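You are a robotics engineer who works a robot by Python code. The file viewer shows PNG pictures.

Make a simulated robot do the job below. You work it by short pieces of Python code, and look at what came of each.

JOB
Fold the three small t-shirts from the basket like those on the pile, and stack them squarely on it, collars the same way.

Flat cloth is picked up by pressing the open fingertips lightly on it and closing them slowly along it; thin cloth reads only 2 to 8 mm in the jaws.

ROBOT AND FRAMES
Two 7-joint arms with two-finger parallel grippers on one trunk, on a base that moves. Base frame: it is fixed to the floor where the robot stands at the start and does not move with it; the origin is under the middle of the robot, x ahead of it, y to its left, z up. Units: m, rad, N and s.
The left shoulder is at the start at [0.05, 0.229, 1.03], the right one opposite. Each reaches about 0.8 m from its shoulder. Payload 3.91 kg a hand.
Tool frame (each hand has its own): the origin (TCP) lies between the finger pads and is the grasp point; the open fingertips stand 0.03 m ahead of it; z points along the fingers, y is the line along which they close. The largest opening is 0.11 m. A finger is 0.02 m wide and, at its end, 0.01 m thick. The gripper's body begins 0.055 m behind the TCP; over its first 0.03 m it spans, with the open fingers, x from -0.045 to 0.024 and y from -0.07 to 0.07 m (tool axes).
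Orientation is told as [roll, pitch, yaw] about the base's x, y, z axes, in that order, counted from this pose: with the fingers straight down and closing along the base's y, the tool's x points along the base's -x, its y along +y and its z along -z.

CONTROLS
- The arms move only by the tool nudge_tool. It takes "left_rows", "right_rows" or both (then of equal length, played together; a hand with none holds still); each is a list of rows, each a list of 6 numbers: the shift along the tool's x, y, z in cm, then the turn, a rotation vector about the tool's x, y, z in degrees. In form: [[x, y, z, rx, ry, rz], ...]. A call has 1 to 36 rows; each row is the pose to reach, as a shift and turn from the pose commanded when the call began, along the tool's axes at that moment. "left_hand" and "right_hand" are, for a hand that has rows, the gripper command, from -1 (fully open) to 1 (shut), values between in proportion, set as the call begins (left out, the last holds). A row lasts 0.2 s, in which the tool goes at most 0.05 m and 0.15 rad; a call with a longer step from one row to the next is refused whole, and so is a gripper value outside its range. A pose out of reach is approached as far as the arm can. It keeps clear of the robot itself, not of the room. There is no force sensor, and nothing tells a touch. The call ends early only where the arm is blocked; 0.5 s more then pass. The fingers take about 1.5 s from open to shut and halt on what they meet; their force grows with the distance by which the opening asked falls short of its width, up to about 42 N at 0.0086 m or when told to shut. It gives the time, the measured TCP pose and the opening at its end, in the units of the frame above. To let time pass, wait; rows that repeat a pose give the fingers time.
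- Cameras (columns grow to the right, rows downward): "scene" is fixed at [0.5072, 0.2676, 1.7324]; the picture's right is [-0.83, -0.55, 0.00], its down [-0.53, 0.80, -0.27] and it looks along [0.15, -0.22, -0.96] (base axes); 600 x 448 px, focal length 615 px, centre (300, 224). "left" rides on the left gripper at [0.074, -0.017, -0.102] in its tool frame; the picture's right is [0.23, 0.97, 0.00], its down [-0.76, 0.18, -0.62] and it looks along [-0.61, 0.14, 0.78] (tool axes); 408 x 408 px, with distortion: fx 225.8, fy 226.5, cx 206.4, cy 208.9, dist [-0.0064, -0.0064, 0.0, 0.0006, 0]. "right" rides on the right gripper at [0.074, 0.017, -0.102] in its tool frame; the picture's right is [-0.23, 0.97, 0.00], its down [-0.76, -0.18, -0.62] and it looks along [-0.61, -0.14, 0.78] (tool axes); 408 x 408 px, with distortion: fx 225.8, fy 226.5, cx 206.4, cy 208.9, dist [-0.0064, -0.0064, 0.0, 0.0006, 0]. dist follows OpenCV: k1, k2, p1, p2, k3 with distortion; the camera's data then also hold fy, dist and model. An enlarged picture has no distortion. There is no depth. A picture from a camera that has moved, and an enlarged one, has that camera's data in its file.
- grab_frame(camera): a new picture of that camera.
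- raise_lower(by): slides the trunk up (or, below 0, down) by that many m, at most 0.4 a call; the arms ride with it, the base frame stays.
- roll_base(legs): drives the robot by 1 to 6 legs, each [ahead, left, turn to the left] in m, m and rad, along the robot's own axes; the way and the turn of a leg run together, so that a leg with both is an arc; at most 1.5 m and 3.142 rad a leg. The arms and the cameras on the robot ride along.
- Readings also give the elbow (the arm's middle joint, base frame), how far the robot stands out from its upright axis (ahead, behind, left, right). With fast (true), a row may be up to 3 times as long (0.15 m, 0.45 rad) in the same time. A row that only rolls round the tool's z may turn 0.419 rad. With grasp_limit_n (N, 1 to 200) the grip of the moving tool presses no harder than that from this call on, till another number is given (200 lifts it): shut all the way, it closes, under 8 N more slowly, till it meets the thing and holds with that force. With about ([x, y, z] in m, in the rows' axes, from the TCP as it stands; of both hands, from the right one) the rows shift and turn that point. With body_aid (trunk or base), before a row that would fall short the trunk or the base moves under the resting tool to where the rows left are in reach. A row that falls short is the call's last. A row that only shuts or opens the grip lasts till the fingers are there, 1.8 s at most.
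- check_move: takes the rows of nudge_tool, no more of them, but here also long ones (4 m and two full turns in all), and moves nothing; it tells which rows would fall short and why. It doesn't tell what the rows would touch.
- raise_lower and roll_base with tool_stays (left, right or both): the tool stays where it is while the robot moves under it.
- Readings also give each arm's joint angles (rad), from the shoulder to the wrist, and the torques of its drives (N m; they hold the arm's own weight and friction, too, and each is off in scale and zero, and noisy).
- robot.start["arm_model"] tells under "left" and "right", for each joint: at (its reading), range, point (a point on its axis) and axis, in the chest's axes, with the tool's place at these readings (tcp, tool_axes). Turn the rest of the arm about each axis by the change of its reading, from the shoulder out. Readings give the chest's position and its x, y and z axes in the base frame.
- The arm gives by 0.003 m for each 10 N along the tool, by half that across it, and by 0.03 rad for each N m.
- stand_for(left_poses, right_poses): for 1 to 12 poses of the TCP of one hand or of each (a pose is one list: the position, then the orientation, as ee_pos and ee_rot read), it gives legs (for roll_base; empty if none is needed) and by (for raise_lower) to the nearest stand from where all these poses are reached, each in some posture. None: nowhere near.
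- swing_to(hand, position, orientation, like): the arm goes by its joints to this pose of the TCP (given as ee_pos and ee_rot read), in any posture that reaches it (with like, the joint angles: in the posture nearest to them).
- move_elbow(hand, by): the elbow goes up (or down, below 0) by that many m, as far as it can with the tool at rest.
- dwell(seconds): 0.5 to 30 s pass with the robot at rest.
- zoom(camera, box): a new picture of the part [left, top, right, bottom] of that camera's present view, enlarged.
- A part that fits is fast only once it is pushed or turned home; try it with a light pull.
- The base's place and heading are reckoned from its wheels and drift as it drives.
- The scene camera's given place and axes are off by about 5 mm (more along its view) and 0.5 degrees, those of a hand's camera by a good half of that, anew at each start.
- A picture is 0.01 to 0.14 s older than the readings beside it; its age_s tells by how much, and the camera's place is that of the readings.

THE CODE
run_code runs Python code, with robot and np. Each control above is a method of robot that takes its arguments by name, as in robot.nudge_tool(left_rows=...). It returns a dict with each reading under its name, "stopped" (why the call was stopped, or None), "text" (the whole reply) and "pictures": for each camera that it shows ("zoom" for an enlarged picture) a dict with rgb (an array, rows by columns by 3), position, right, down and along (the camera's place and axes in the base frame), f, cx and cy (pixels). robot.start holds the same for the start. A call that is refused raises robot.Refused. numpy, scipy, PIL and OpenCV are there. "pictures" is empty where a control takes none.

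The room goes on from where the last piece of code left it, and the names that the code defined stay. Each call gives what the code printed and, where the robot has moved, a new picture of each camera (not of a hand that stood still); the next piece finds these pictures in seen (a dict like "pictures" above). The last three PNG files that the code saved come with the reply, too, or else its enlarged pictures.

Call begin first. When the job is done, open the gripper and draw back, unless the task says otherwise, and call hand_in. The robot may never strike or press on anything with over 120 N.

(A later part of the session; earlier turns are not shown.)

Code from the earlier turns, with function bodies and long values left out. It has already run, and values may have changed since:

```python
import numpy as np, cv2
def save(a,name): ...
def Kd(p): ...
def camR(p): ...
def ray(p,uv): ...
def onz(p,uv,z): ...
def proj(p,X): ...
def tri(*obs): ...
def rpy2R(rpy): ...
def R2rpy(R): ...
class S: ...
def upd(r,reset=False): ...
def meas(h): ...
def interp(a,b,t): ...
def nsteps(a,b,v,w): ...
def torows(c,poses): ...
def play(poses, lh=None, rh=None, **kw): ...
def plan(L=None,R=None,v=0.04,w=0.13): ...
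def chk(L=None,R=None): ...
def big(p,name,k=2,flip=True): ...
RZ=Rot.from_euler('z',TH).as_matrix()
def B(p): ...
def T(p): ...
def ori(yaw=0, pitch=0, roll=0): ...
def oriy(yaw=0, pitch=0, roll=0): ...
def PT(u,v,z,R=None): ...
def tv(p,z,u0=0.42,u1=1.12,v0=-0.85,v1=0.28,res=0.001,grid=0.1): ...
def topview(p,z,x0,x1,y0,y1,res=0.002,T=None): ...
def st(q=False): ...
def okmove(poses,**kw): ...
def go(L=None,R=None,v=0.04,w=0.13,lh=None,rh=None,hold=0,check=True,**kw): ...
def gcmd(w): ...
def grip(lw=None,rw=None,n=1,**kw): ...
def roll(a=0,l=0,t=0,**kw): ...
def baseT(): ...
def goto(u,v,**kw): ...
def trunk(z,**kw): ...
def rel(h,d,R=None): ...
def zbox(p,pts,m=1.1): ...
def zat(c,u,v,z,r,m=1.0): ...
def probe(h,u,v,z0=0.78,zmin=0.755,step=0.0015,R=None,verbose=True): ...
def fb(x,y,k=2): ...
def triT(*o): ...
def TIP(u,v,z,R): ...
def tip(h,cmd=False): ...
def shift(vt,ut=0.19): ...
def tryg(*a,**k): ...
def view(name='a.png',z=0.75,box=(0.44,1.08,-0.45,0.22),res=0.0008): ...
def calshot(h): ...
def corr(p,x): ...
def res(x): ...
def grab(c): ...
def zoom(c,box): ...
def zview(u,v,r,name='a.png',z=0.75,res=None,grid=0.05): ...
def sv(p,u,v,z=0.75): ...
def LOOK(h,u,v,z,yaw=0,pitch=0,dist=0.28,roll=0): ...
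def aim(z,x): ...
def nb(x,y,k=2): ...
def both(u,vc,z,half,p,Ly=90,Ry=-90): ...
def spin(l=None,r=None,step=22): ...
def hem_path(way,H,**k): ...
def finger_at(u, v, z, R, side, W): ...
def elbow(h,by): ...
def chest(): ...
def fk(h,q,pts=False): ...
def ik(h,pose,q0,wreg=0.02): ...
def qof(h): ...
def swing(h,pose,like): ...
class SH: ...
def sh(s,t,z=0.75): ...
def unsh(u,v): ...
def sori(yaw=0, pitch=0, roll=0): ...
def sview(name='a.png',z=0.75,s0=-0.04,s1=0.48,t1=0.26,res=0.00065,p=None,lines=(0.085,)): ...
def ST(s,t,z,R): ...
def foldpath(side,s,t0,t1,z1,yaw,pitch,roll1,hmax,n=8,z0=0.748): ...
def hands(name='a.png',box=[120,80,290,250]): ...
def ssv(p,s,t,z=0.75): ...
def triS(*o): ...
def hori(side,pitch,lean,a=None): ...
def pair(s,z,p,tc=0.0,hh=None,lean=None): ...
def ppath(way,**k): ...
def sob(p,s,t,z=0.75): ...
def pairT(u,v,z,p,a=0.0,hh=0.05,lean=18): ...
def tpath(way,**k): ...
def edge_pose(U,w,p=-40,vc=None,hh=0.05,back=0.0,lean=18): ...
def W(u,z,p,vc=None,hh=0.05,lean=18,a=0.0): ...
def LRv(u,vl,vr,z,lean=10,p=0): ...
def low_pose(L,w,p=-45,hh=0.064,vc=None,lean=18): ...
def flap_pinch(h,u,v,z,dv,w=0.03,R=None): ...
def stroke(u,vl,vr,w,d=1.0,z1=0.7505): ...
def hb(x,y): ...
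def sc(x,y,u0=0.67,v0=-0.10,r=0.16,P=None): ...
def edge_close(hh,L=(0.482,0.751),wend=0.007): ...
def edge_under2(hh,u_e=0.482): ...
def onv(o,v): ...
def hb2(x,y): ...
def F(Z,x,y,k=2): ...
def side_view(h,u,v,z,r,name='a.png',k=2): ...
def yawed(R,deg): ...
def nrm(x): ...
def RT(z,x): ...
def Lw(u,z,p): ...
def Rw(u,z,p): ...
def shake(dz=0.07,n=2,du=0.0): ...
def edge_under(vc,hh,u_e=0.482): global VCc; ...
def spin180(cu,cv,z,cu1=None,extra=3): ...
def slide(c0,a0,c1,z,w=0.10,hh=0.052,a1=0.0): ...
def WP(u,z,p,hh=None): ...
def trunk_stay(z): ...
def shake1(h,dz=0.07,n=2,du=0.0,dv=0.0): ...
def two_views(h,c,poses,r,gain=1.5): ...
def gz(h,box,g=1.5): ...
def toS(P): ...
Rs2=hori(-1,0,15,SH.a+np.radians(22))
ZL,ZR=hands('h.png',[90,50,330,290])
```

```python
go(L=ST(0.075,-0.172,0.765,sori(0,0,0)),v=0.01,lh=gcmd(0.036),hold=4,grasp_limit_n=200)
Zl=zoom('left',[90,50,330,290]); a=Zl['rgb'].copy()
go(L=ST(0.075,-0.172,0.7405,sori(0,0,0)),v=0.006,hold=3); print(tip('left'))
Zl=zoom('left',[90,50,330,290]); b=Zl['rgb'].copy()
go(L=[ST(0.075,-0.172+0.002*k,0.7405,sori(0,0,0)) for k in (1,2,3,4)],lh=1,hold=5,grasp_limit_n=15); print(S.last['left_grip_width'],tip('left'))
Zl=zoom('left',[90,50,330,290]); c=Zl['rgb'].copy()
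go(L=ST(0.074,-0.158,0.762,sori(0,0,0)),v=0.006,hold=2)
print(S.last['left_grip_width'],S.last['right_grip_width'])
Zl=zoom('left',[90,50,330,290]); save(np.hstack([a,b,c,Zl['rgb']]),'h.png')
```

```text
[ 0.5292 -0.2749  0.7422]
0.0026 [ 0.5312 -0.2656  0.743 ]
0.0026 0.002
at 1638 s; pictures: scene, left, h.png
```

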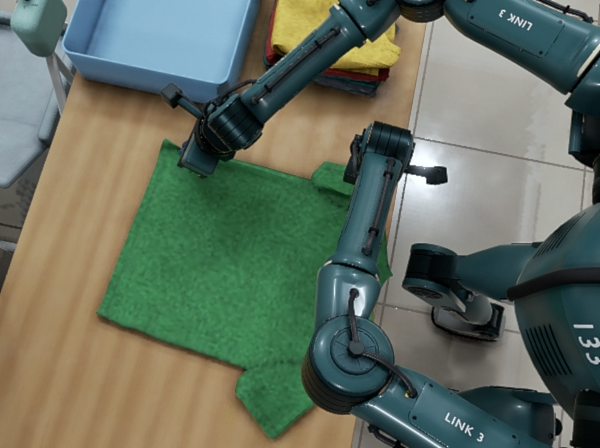

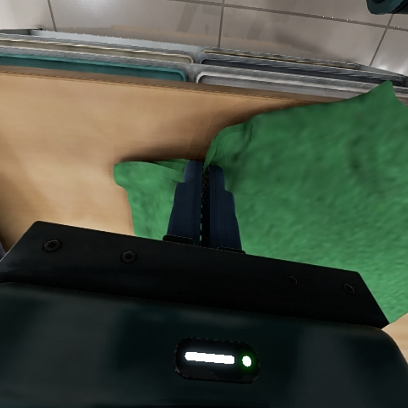

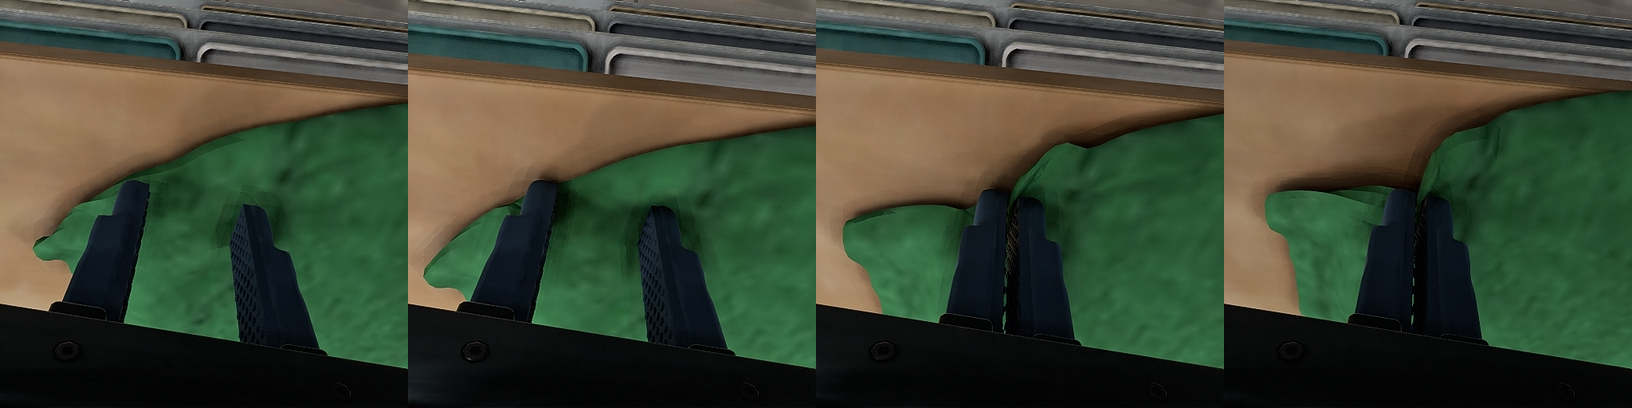

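```python
go(R=foldpath(-1,0.389,0.138,0.035,0.758,180,-30,25,0.038,z0=0.752),L=foldpath(-1,0.073,0.158,0.014,0.766,0,0,25,0.06,z0=0.752),v=0.014,hold=2)
print(S.last['left_grip_width'],S.last['right_grip_width'],toS(tip('left')),toS(tip('right')))
ZL,ZR=hands('h.png',[50,10,370,330])
p=sview('a.png',z=0.747)
```

```text
0.0025 0.0021 [ 0.0753 -0.0153] [ 0.3878 -0.0339]
at 1643 s; pictures: scene, right, left, h.png, a.png
```

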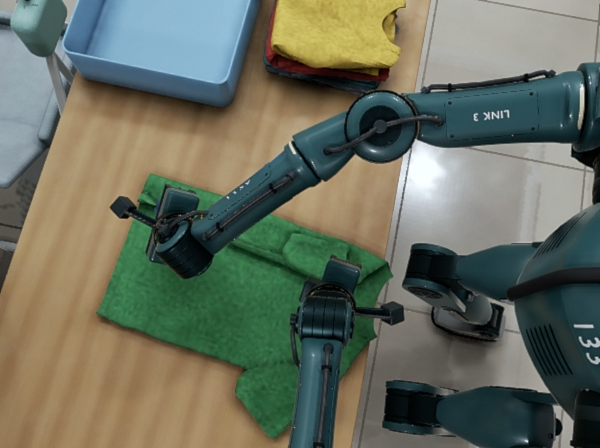

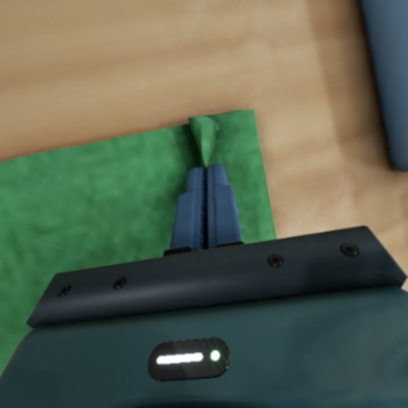

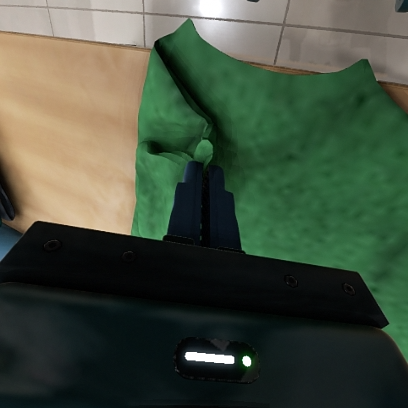

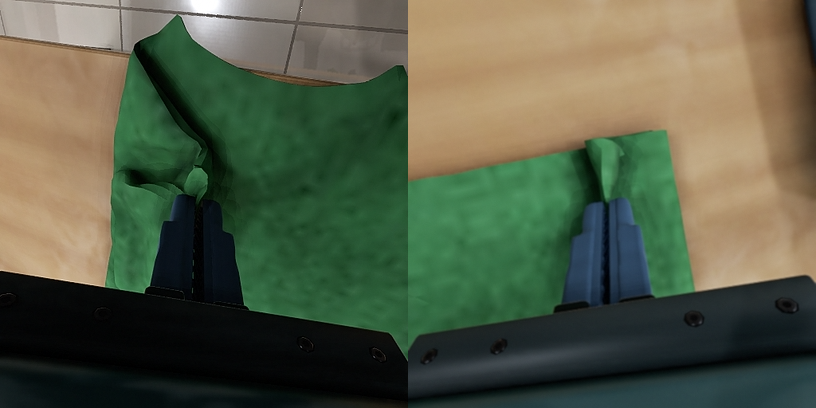

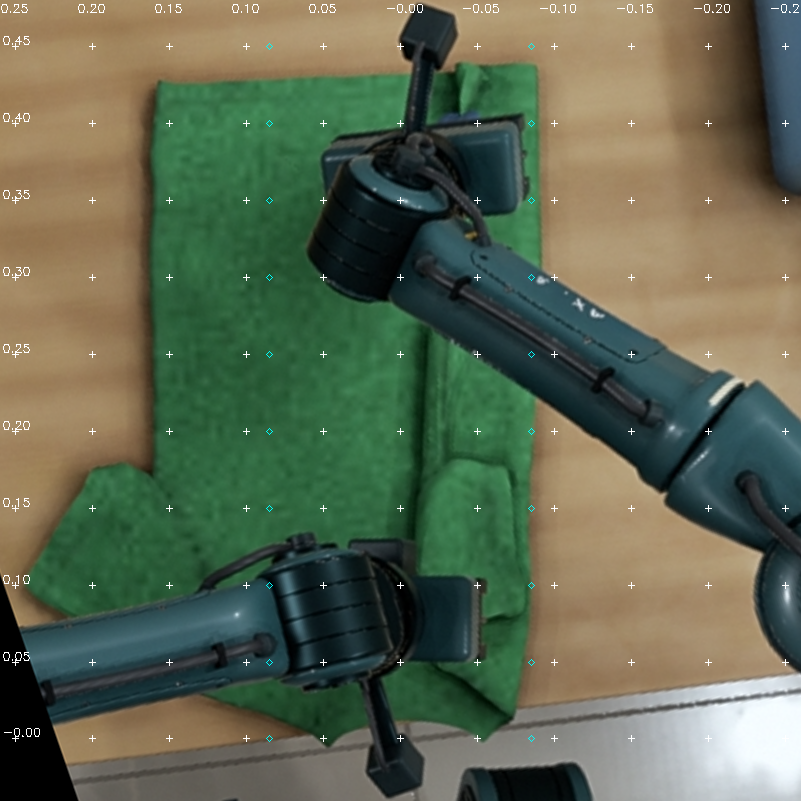

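```python
go(R=ST(0.389,-0.035,0.758,sori(180,-30,-25)),L=ST(0.073,-0.014,0.766,sori(0,0,-25)),lh=gcmd(0.015),rh=gcmd(0.015),hold=4)
go(R=[ST(0.389,-0.020,0.762,sori(180,-30,-25)),ST(0.385,-0.005,0.785,sori(180,-30,-20))],L=[ST(0.073,-0.004,0.775,sori(0,0,-25)),ST(0.073,0.008,0.80,sori(0,0,-20))],v=0.01,hold=1)
go(R=[TIP(0.80,-0.17,0.87,ori(165,-25)),TIP(0.66,-0.32,0.93,ori(110,-10)),TIP(0.55,-0.33,0.94,ori(60,0))],L=[TIP(0.55,-0.04,0.87,ori(-20,0)),TIP(0.58,0.10,0.92,ori(-80,0)),TIP(0.62,0.16,0.93,ori(-120,-10))],v=0.045,w=0.14,hold=1)
p=sview('a.png',z=0.747)
```

```text
at 1650 s; pictures: scene, right, left, a.png
```

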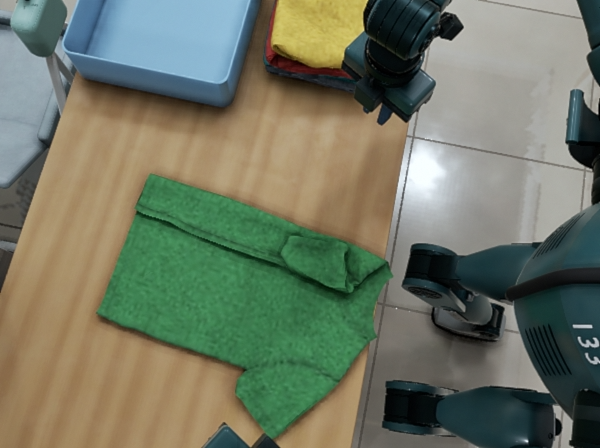

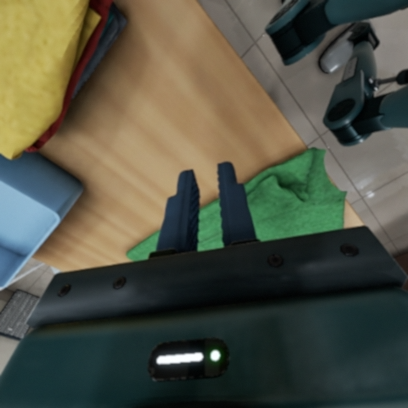

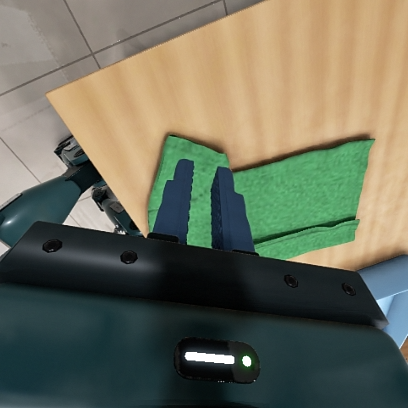

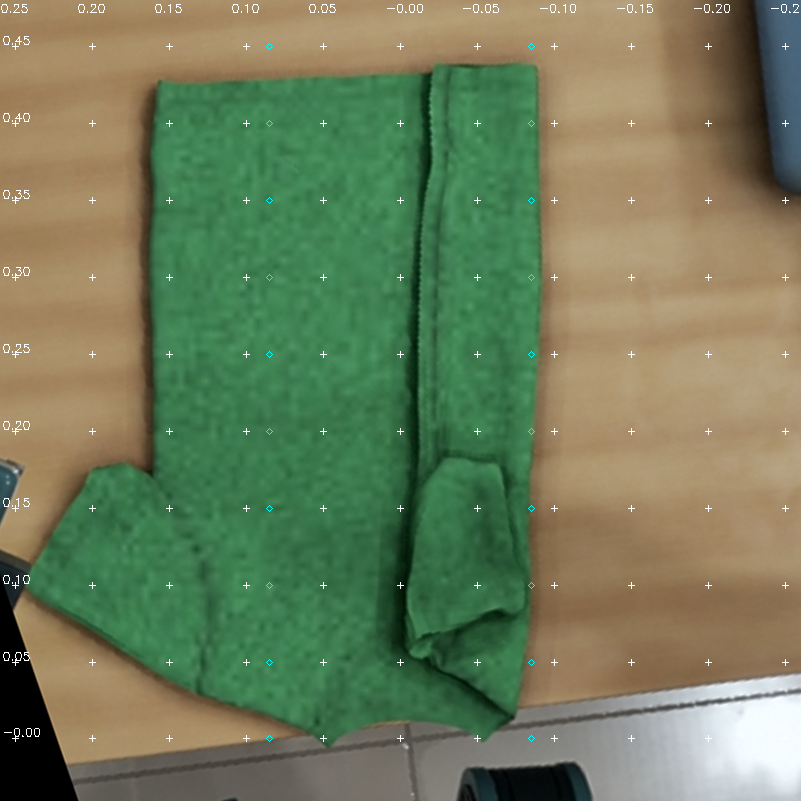

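```python
VS=[]
for i,P in enumerate([ST(0.11,-0.12,0.80,hori(-1,0,40)),ST(0.13,-0.06,0.82,hori(-1,0,12))]):
    go(R=P,v=0.035,w=0.14,hold=2,rh=gcmd(0.07))
    Z=zat('right',*sh(0.12,-0.05,0.755),0.065); VS.append(Z)
    save(np.clip(cv2.resize(Z['rgb'][::-1,::-1],None,fx=2,fy=2,interpolation=cv2.INTER_CUBIC)*1.3,0,255).astype(np.uint8),'v%d.png'%i)
print(tip('right'))
```

```text
[ 0.5942 -0.1679  0.8216]
at 1654 s; pictures: scene, right, v0.png, v1.png
```

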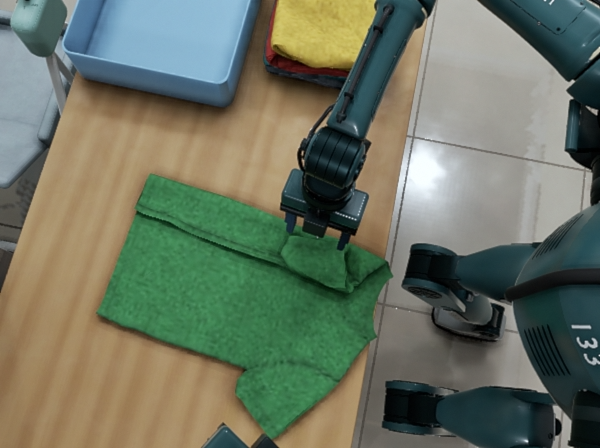

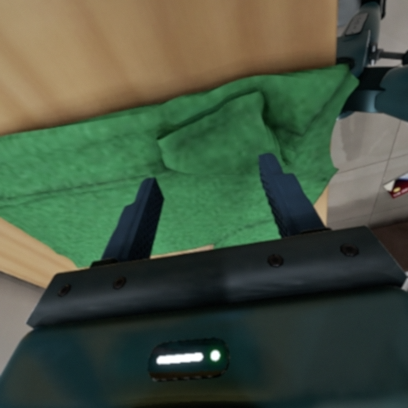

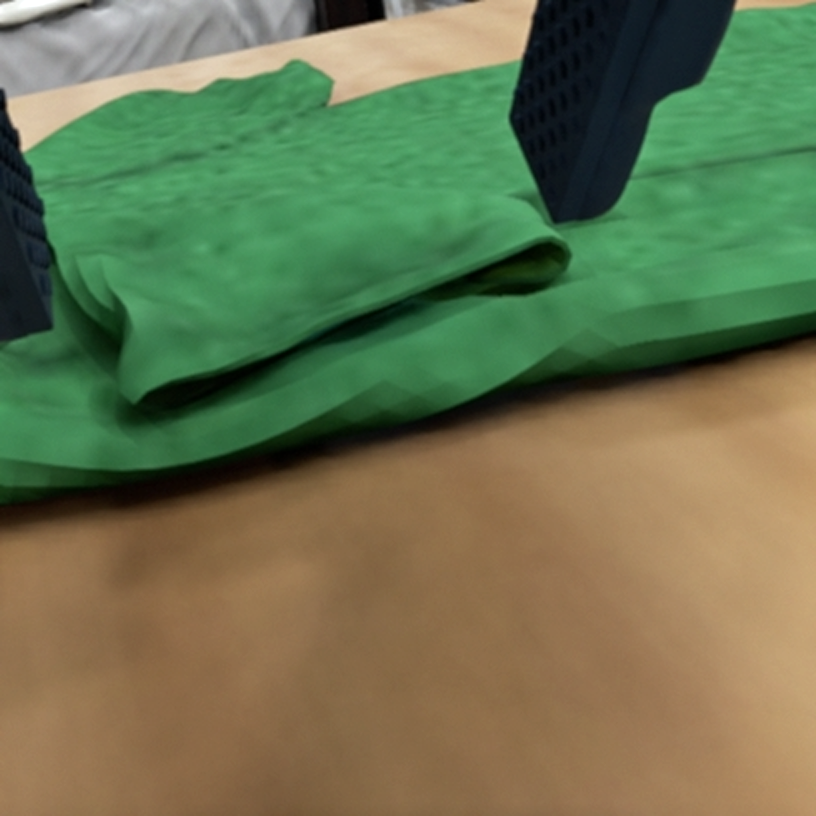

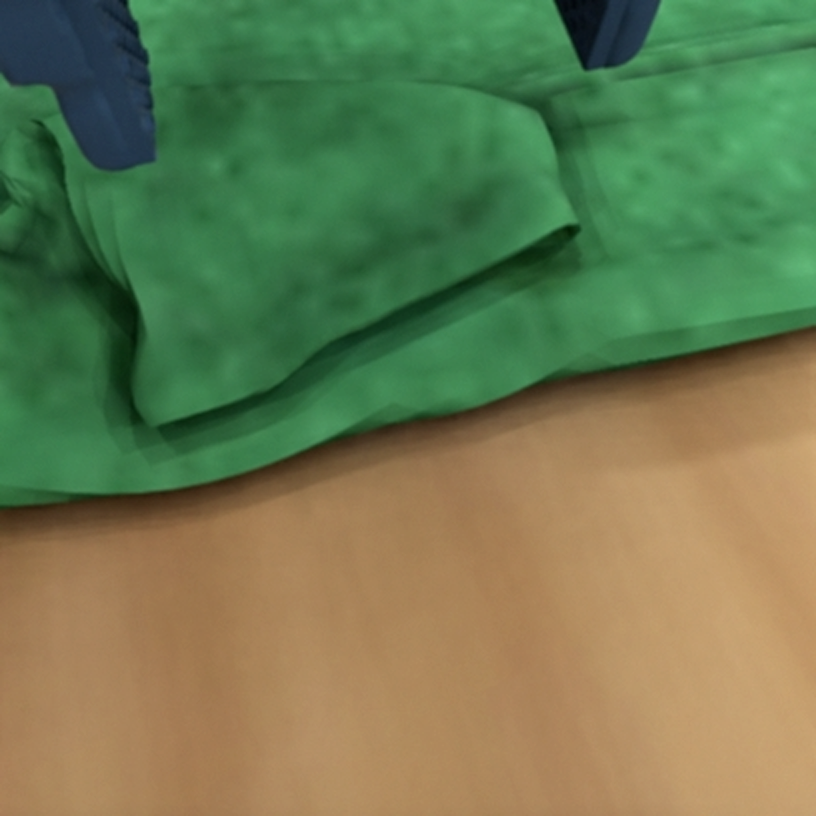

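```python
for a,b in [((138,405),(158,425)),((568,253),(578,230)),((100,255),(45,122)),((300,345),(325,350))]:
    X,e=triT(F(VS[0],*a),F(VS[1],*b)); print(np.round(toS(X),3),round(X[2],4),e)
p=grab('scene'); Zs=zat('scene',*sh(0.12,-0.04,0.755),0.07); save(np.clip(Zs['rgb']*1.3,0,255).astype(np.uint8),'s.png')
```

```text
[ 0.081 -0.073] 0.7589 [0.0001, 0.0001]
[ 0.171 -0.056] 0.7623 [0.001, 0.001]
[ 0.068 -0.003] 0.766 [0.0076, 0.0076]
[ 0.113 -0.067] 0.7607 [0.0006, 0.0006]
at 1654 s; pictures: s.png
```

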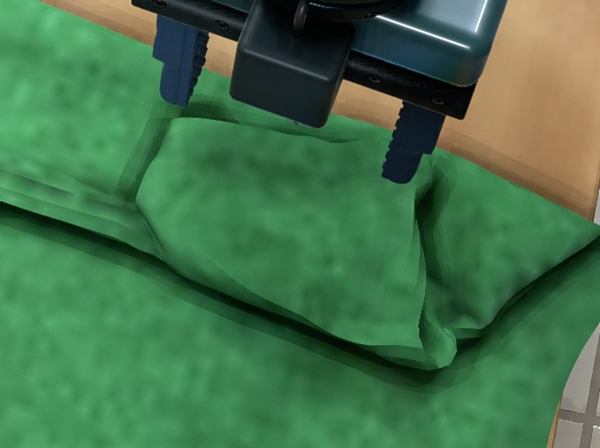

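```python
go(R=[ST(0.10,-0.03,0.86,sori(50,0,0)),ST(0.075,0.06,0.86,sori(0,0,0))],L=[TIP(0.72,0.10,0.90,ori(-155,-22)),ST(0.385,0.152,0.80,sori(-180,-30,0))],v=0.04,w=0.14,rh=gcmd(0.036),lh=gcmd(0.03),hold=1,grasp_limit_n=200)
go(L=ST(0.385,0.152,0.765,sori(180,-30,0)),R=[ST(0.074,0.172,0.82,sori(0,0,0)),ST(0.074,0.172,0.765,sori(0,0,0))],v=0.035,hold=2)
print(tip('left'),tip('right'),toS(tip('left')),toS(tip('right')))
ZL,ZR=hands('h.png',[110,70,310,270])
```

```text
[0.8725 0.0119 0.7671] [0.5664 0.069  0.7681] [0.3847 0.1511] [0.074  0.1726]
at 1659 s; pictures: scene, right, left, h.png
```

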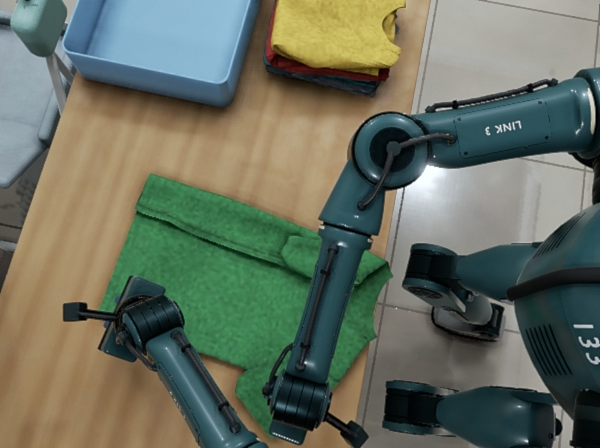

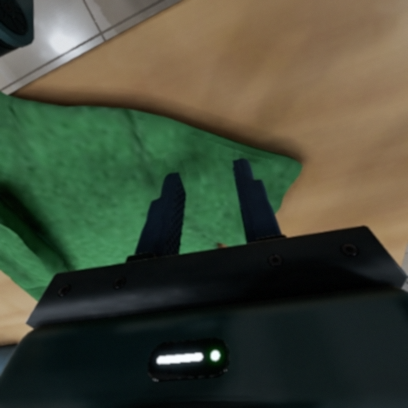

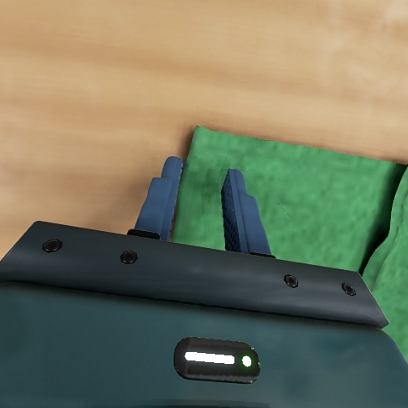

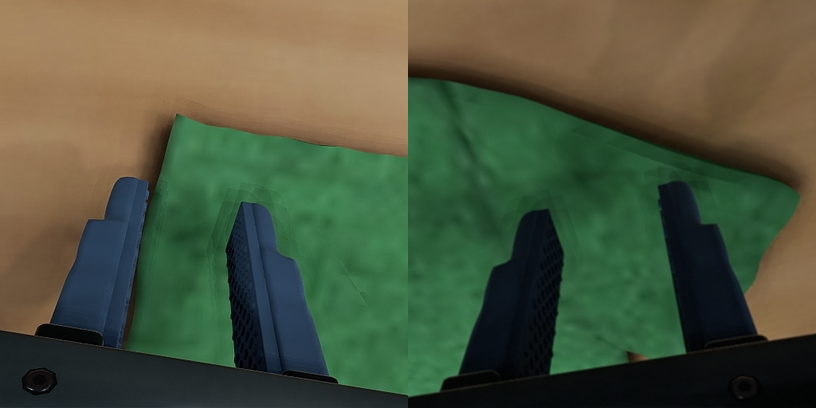

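```python
print('edge',toS(T(onz(ZL,(177,115),0.745))),toS(T(onz(ZL,(148,215),0.745))),'armhole top',toS(T(onz(ZR,(30,82),0.745))))
go(L=ST(0.386,0.155,0.7445,sori(180,-30,0)),R=ST(0.072,0.172,0.741,sori(0,0,0)),v=0.007,hold=3)
print(tip('left'),tip('right'))
go(L=[ST(0.386,0.155-0.0025*k,0.7445,sori(180,-30,0)) for k in (1,2,3,4)],R=[ST(0.072,0.172-0.002*k,0.741,sori(0,0,0)) for k in (1,2,3,4)],lh=1,rh=1,hold=5,grasp_limit_n=15)
print(S.last['left_grip_width'],S.last['right_grip_width'])
go(L=ST(0.388,0.141,0.762,sori(180,-30,0)),R=ST(0.071,0.158,0.762,sori(0,0,0)),v=0.007,hold=2)
print(S.last['left_grip_width'],S.last['right_grip_width'])
ZL,ZR=hands('h.png',[90,50,330,290])
```

```text
edge [0.4194 0.1637] [0.3817 0.1674] armhole top [0.0286 0.1282]
[0.8744 0.0142 0.7466] [0.5657 0.0697 0.7431]
0.0023 0.0035
0.0024 0.0034
at 1664 s; pictures: scene, right, left, h.png
```

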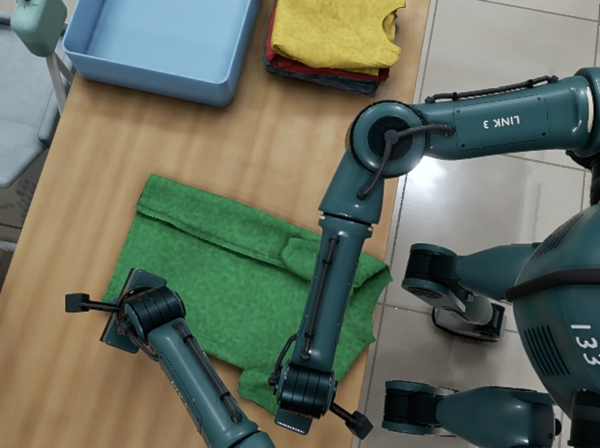

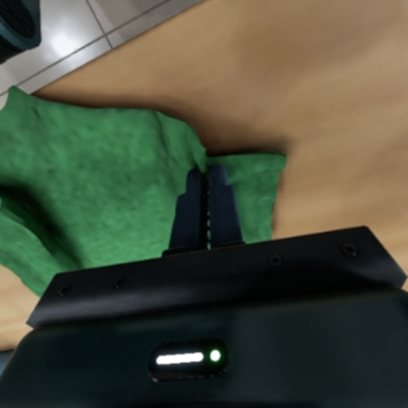

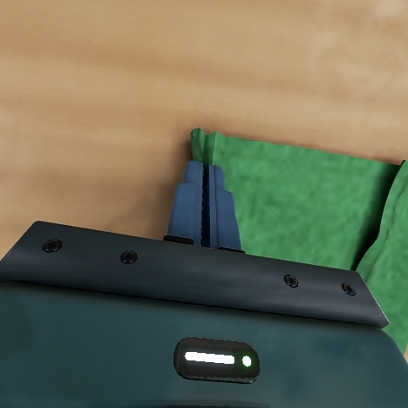

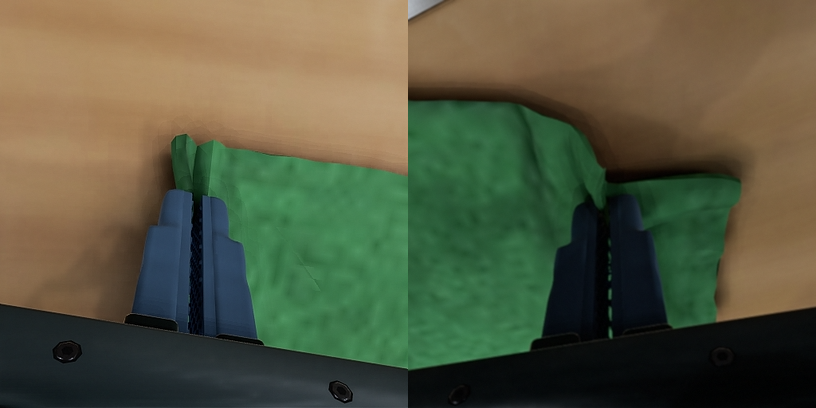

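```python
go(L=foldpath(1,0.388,0.141,0.046,0.758,180,-30,25,0.036,z0=0.752),R=foldpath(1,0.072,0.158,0.018,0.766,0,0,25,0.06,z0=0.752),v=0.014,hold=2)
print(S.last['left_grip_width'],S.last['right_grip_width'],toS(tip('left')),toS(tip('right')))
ZL,ZR=hands('h.png',[50,10,370,330])
p=sview('a.png',z=0.747)
```

```text
0.0024 0.0034 [0.388  0.0455] [0.0724 0.0175]
at 1668 s; pictures: scene, right, left, h.png, a.png
```

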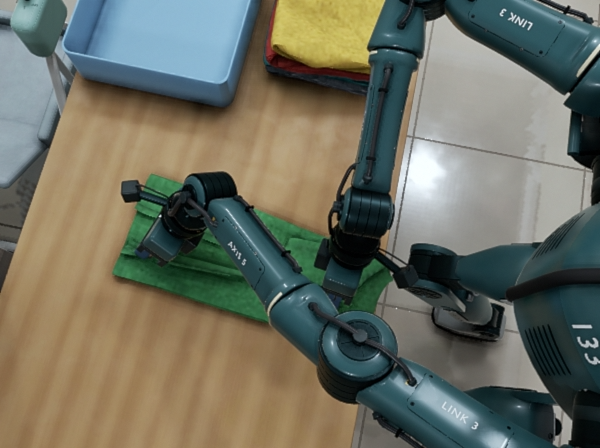

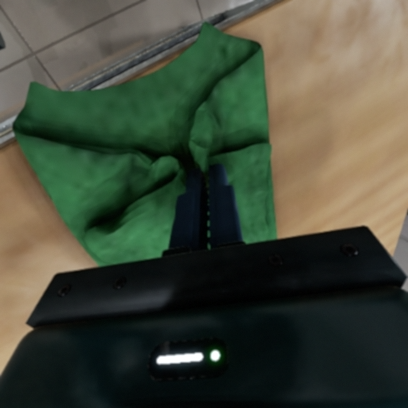

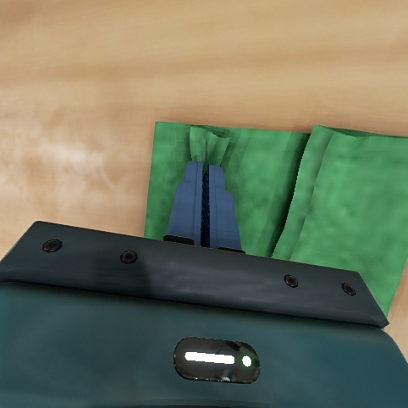

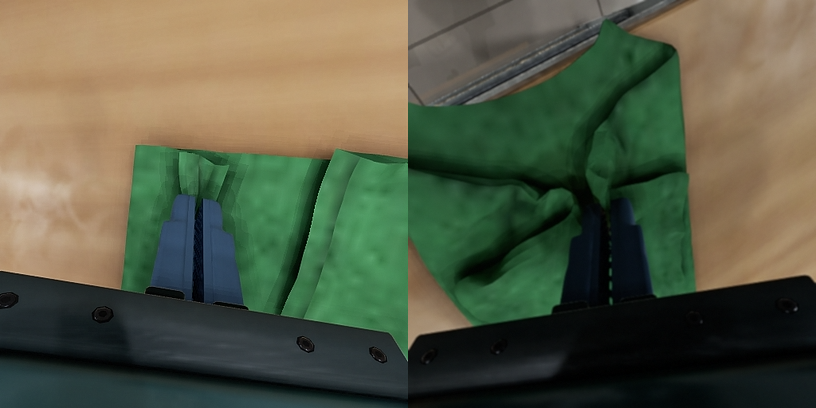

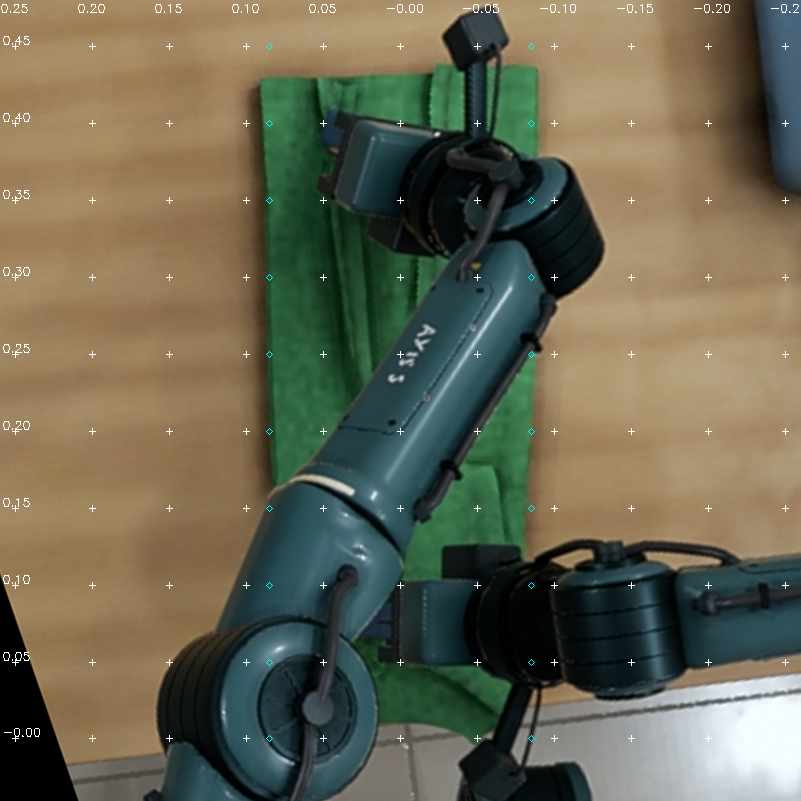

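```python
go(L=ST(0.388,0.046,0.758,sori(180,-30,25)),R=ST(0.072,0.018,0.766,sori(0,0,25)),lh=gcmd(0.015),rh=gcmd(0.015),hold=4)
go(L=[ST(0.388,0.028,0.760,sori(180,-30,25)),ST(0.386,0.008,0.764,sori(180,-30,25)),ST(0.385,0.0,0.79,sori(180,-30,20))],R=[ST(0.072,0.012,0.775,sori(0,0,25)),ST(0.072,0.006,0.785,sori(0,0,25)),ST(0.072,-0.004,0.81,sori(0,0,20))],v=0.01,hold=1)
go(L=[TIP(0.80,-0.04,0.87,ori(-165,-25)),TIP(0.66,0.10,0.92,ori(-115,-10)),TIP(0.58,0.11,0.92,hori(1,0,18,0))],R=[TIP(0.55,-0.16,0.87,ori(20,0)),TIP(0.55,-0.27,0.92,ori(70,0)),TIP(0.55,-0.30,0.93,hori(-1,0,18,0))],v=0.045,w=0.14,hold=1)
p=sview('a.png',z=0.75,t1=0.16,res=0.0006)
```

```text
Traceback (most recent call last):
  File "code319", line 2, in <module>
    go(L=[ST(0.388,0.028,0.760,sori(180,-30,25)),ST(0.386,0.008,0.764,sori(180,-30,25)),ST(0.385,0.0,0.79,sori(180,-30,20))],R=[ST(0.072,0.012,0.775,sori(0,0,25)),ST(0.072,0.006,0.785,sori(0,0,25)),ST(0.072,-0.004,0.81,sori(0,0,20))],v=0.01,hold=1)
    ~~^^^^^^^^^^^^^^^^^^^^^^^^^^^^^^^^^^^^^^^^^^^^^^^^^^^^^^^^^^^^^^^^^^^^^^^^^^^^^^^^^^^^^^^^^^^^^^^^^^^^^^^^^^^^^^^^^^^^^^^^^^^^^^^^^^^^^^^^^^^^^^^^^^^^^^^^^^^^^^^^^^^^^^^^^^^^^^^^^^^^^^^^^^^^^^^^^^^^^^^^^^^^^^^^^^^^^^^^^^^^^^^^^^^^^^^^^^^^^^^^^^
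RuntimeError: not moved: left hand would fall short: row 3, 4, 5, 6 (row 3: joint 2 at its end (1 is at the shoulder); short by 0.007 m and 0.0 rad; another posture of the arm reaches the last pose; with body_aid the robot looks for a place from which the rows are in reach)
at 1670 s; pictures: scene, right, left
```

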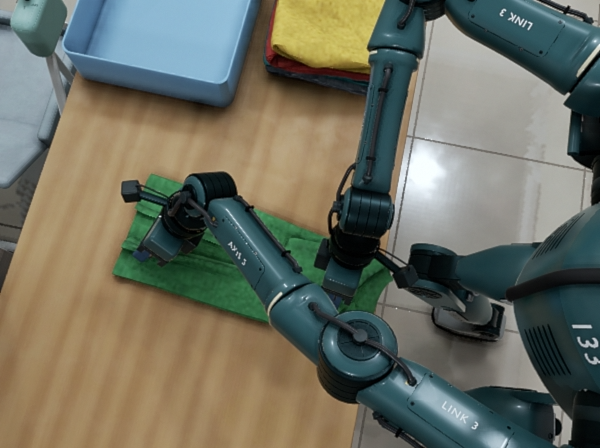

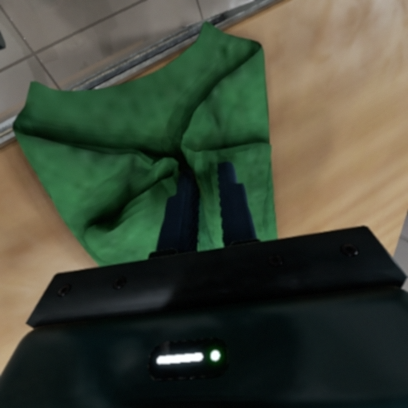

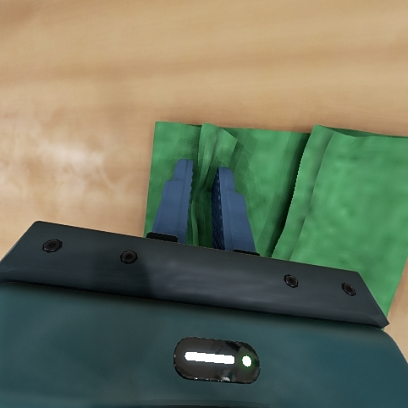

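```python
go(L=[ST(0.388,0.030,0.758,sori(180,-30,14)),ST(0.386,0.010,0.760,sori(180,-30,5)),ST(0.385,0.003,0.79,sori(180,-30,0))],R=[ST(0.072,0.012,0.775,sori(0,0,25)),ST(0.072,0.006,0.785,sori(0,0,25)),ST(0.072,-0.004,0.81,sori(0,0,20))],v=0.01,w=0.06,hold=1)
go(L=[TIP(0.80,-0.04,0.87,ori(-165,-25)),TIP(0.66,0.10,0.92,ori(-115,-10)),TIP(0.58,0.11,0.92,hori(1,0,18,0))],R=[TIP(0.55,-0.16,0.87,ori(20,0)),TIP(0.55,-0.27,0.92,ori(70,0)),TIP(0.55,-0.30,0.93,hori(-1,0,18,0))],v=0.045,w=0.14,hold=1)
p=sview('a.png',z=0.75,t1=0.16,res=0.0006)
```

```text
at 1676 s; pictures: scene, right, left, a.png
```

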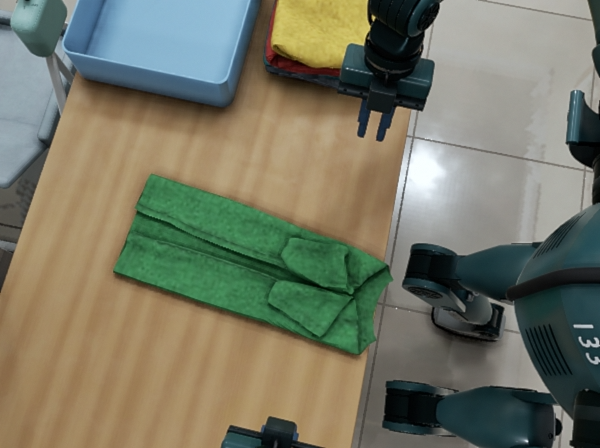

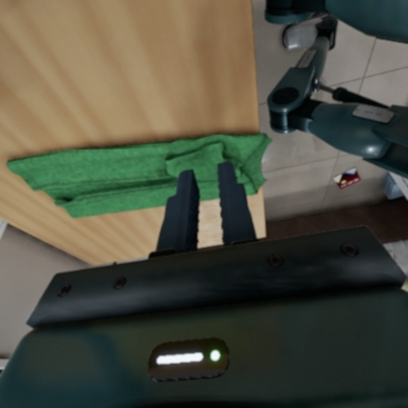

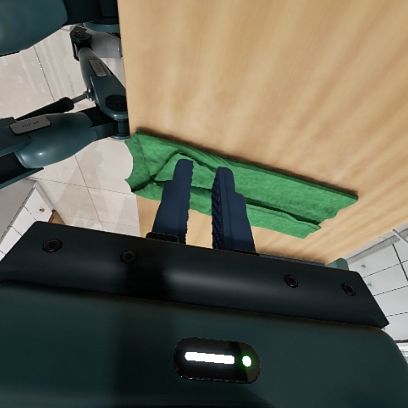

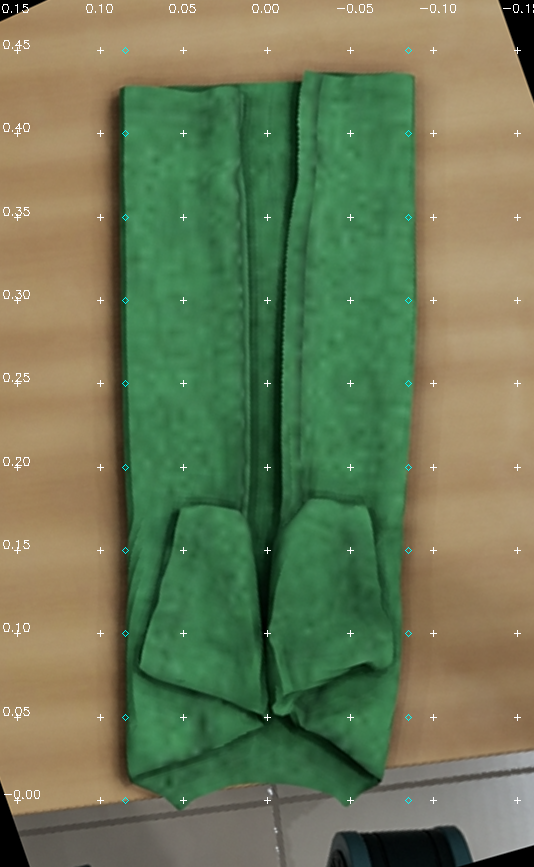

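```python
def WS(s,z,p,hh=0.055,lean=18,t=0.0,da=0.0):
    P=sh(s,t,z); return (P[0],P[1],z,p,SH.a+np.radians(da),hh,lean)
trunk_stay(1.02)
way=[WS(0.30,0.88,0,0.10),WS(0.42,0.79,0,0.055,t=0.004),WS(0.42,0.7435,0,0.055,t=0.004)]
LR=[pairT(*w) for w in way]; chk(L=[a for a,b in LR],R=[b for a,b in LR])
print(T(np.array(S.last['left_elbow'])),T(np.array(S.last['right_elbow'])))
```

```text
None [0.2153, -0.0321, 1.0195] [0.5792 0.109  0.9211] [ 0.55   -0.2988  0.9323]
left hand would fall short: row 2, 3 (row 2: the arm is stretched; short by 0.095 m and 0.0 rad; no clear posture reaches the last pose from here; it does with the base 0.2 m ahead and 0.0 to the left; with body_aid the robot looks for a place from which the rows are in reach)
right hand would fall short: row 2, 3 (row 2: the arm is stretched; short by 0.031 m and 0.0 rad; no clear posture reaches the last pose from here; it does with the base 0.1 m ahead and 0.0 to the left; it does with the tool turned by [0.122, -0.489, -0.157] rad about the base axes; with body_aid the robot looks for a place from which the rows are in reach)
[0.3777 0.3912 1.0687] [ 0.383  -0.6107  1.0802]
at 1678 s; pictures: scene
```

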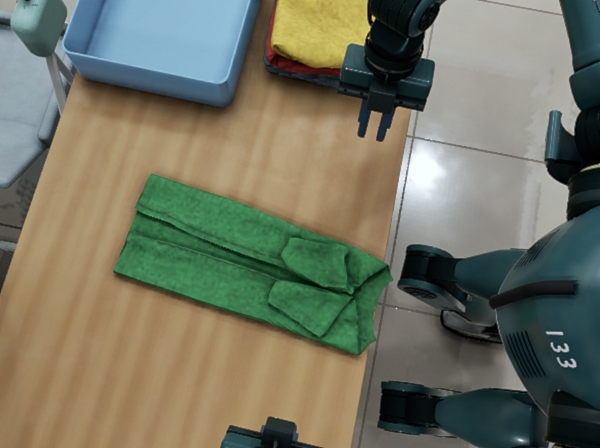

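```python
import io,contextlib,re
def reach(way):
    LR=[pairT(*w) for w in way]; f=io.StringIO()
    with contextlib.redirect_stdout(f): chk(L=[a for a,b in LR],R=[b for a,b in LR])
    s=f.getvalue()
    return 'ok' if 'every row' in s else re.findall(r'(left|right) hand would fall short.*?\(row \d+: ([^;]*); short by ([\d.]+) m',s)
for u in (0.82,0.84,0.86,0.88):
    for p in (0,-10,-20):
        print(u,p,reach([(0.75,-0.11,0.85,p,0,0.08,18),(u,-0.11,0.79,p,0,0.055,18),(u,-0.11,0.745,p,0,0.055,18)]))
```

```text
0.82 0 ok
0.82 -10 ok
0.82 -20 ok
0.84 0 [('left', 'the arm is stretched', '0.008')]
0.84 -10 ok
0.84 -20 ok
0.86 0 [('left', 'the arm is stretched', '0.03'), ('right', 'the arm is stretched', '0.014')]
0.86 -10 ok
0.86 -20 ok
0.88 0 [('left', 'the arm is stretched', '0.051'), ('right', 'the arm is stretched', '0.036')]
0.88 -10 [('left', 'the arm is stretched', '0.012')]
0.88 -20 ok
at 1678 s; pictures: scene
```

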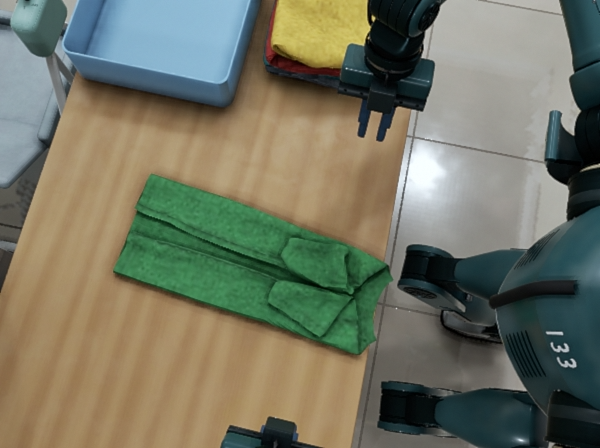

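```python
trunk_stay(1.10)
def CP(s,z,p,hh,lean=8,tc=0.004,sl=0.0,sr=0.0):
    return ST(s+sl,tc+hh,z,sori(180,p,-lean)), ST(s+sr,tc-hh,z,sori(180,p,lean))
def cgo(way,**k):
    LR=[CP(*w) for w in way]; return go([a for a,b in LR],[b for a,b in LR],**k)
def cchk(way):
    LR=[CP(*w) for w in way]; chk(L=[a for a,b in LR],R=[b for a,b in LR])
go(L=[TIP(0.68,0.08,0.90,ori(-140,-15)),CP(0.36,0.85,-30,0.11)[0]],R=[TIP(0.66,-0.28,0.91,ori(135,-15)),CP(0.36,0.85,-30,0.11)[1]],v=0.045,w=0.14,hold=1,lh=gcmd(0.034),rh=gcmd(0.034),grasp_limit_n=200)
cchk([(0.415,0.79,-30,0.08),(0.415,0.745,-30,0.08),(0.40,0.82,-30,0.07),(0.33,0.90,-33,0.07),(0.225,0.93,-38,0.07),(0.12,0.89,-42,0.07),(0.05,0.82,-45,0.07),(0.03,0.775,-45,0.07)])
print(CP(0.4,0.75,-30,0.08)[0][1][:,2]@RZ, CP(0.4,0.75,-30,0.08)[1][1][:,2]@RZ)
```

```text
None [0.2152, -0.0311, 1.0998] [0.5791 0.1104 0.92  ] [ 0.5502 -0.299   0.9316]
left hand would fall short: row 7 (row 7: joint 4 at its end (1 is at the shoulder); short by 0.023 m and 0.017 rad; another posture of the arm reaches the last pose; with body_aid the robot looks for a place from which the rows are in reach)
right hand would fall short: row 8 (row 8: the arm would meet the robot's body; short by 0.034 m and 0.0 rad; the last pose is in reach with the trunk moved by 0.05 m; with body_aid the robot looks for a place from which the rows are in reach)
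[ 0.4828 -0.1772 -0.8576] [ 0.5105  0.0623 -0.8576]
at 1683 s; pictures: scene, right, left
```

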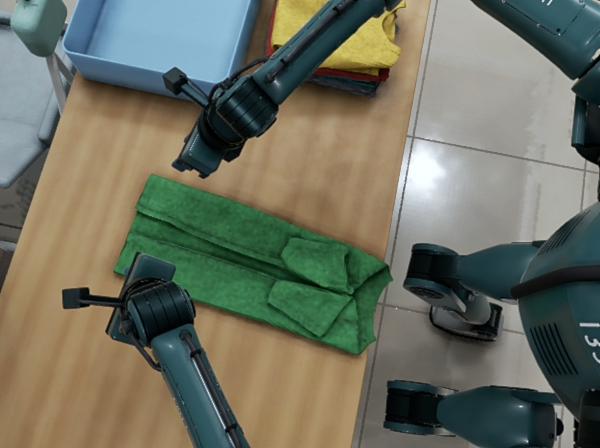

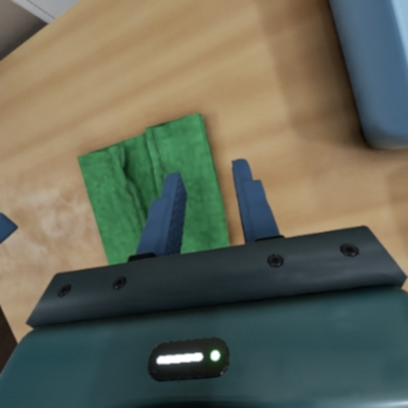

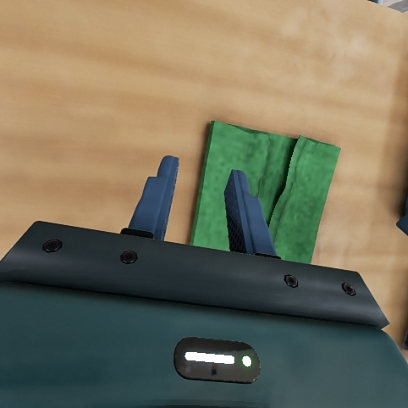

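```python
trunk_stay(1.165)
cchk([(0.415,0.79,-32,0.08),(0.415,0.745,-32,0.08),(0.40,0.82,-32,0.07),(0.33,0.90,-33,0.07),(0.225,0.93,-38,0.07),(0.12,0.89,-42,0.07),(0.05,0.82,-45,0.07),(0.03,0.775,-45,0.07),(0.0,0.775,-42,0.07)])
cgo([(0.412,0.78,-32,0.08)],v=0.03,hold=2)
print(toS(tip('left')),toS(tip('right')))
ZL,ZR=hands('h.png',[110,70,310,270])
```

```text
None [0.2148, -0.032, 1.1636] [ 0.8436 -0.0222  0.851 ] [ 0.8209 -0.2375  0.8518]
left hand would fall short: row 2 (row 2: the arm is stretched; short by 0.011 m and 0.0 rad; another posture of the arm reaches the last pose; with body_aid the robot looks for a place from which the rows are in reach)
right hand would fall short: row 9 (row 9: the arm would meet the robot's body; short by 0.016 m and 0.035 rad; no clear posture reaches the last pose from here; it does with the base -0.071 m ahead and 0.071 to the left; it does with the tool turned by [-0.192, -0.035, -0.175] rad about the base axes; with body_aid the robot looks for a place from which the rows are in reach)
[0.4129 0.0835] [ 0.4156 -0.073 ]
at 1686 s; pictures: scene, right, left, h.png
```

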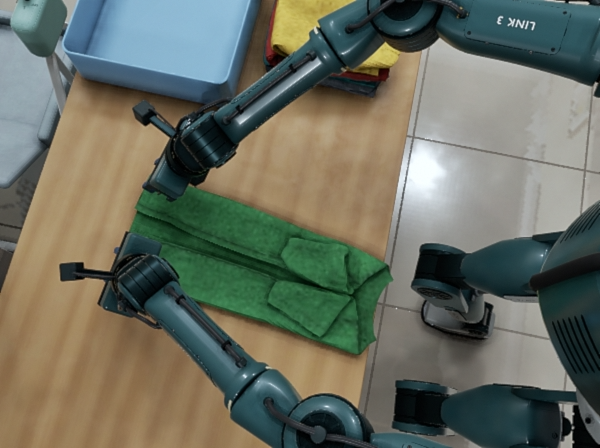

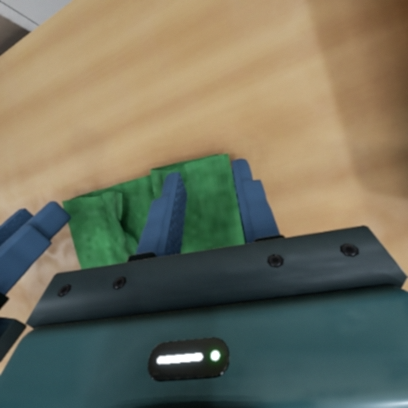

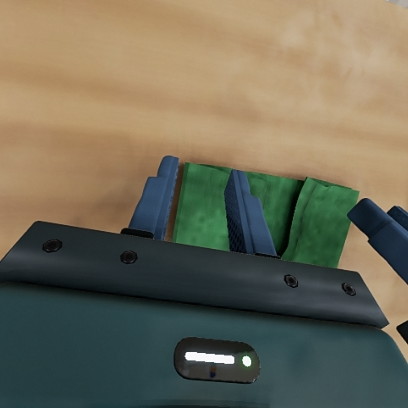

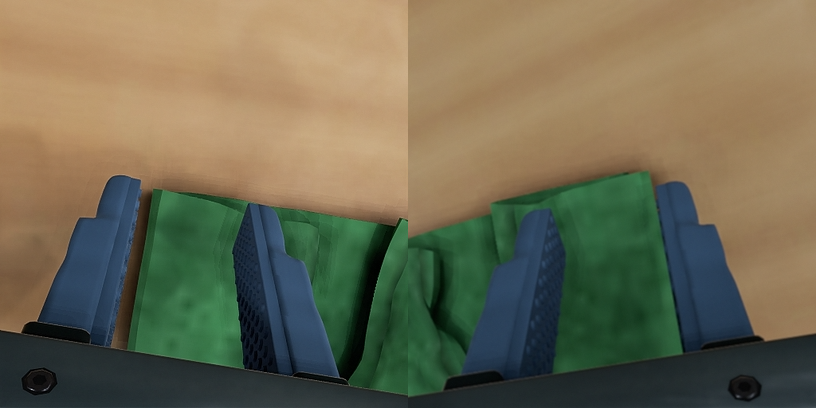

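```python
cl=toS(T(onz(ZL,(152,188),0.746))); cr=toS(T(onz(ZR,(242,172),0.746))); print(cl,cr, toS(T(onz(ZL,(132,330),0.746))),toS(T(onz(ZR,(272,330),0.746))))
trunk_stay(1.12)
tl=cl[1]+0.006-0.017; tr=cr[1]-0.006+0.017; sl=cl[0]-0.018; sr=cr[0]-0.018
def CQ(sl,tl,sr,tr,z,p=-32,lean=8): return ST(sl,tl,z,sori(180,p,-lean)),ST(sr,tr,z,sori(180,p,lean))
a,b=CQ(sl,tl,sr,tr,0.768); go(L=a,R=b,v=0.02,hold=1)
a,b=CQ(sl,tl,sr,tr,0.7475); go(L=a,R=b,v=0.006,hold=3)
print(toS(tip('left')),toS(tip('right')),tip('left')[2],tip('right')[2])
ZL,ZR=hands('h.png',[110,70,310,270])
```

```text
[0.4195 0.0946] [ 0.4277 -0.084 ] [0.3627 0.0921] [ 0.3634 -0.0844]
None [0.2155, -0.0323, 1.1248] [ 0.8919 -0.0577  0.7804] [ 0.8776 -0.2148  0.7813]
[0.4031 0.0833] [ 0.4126 -0.0691] 0.7483246033643111 0.749859135815638
at 1690 s; pictures: scene, right, left, h.png
```

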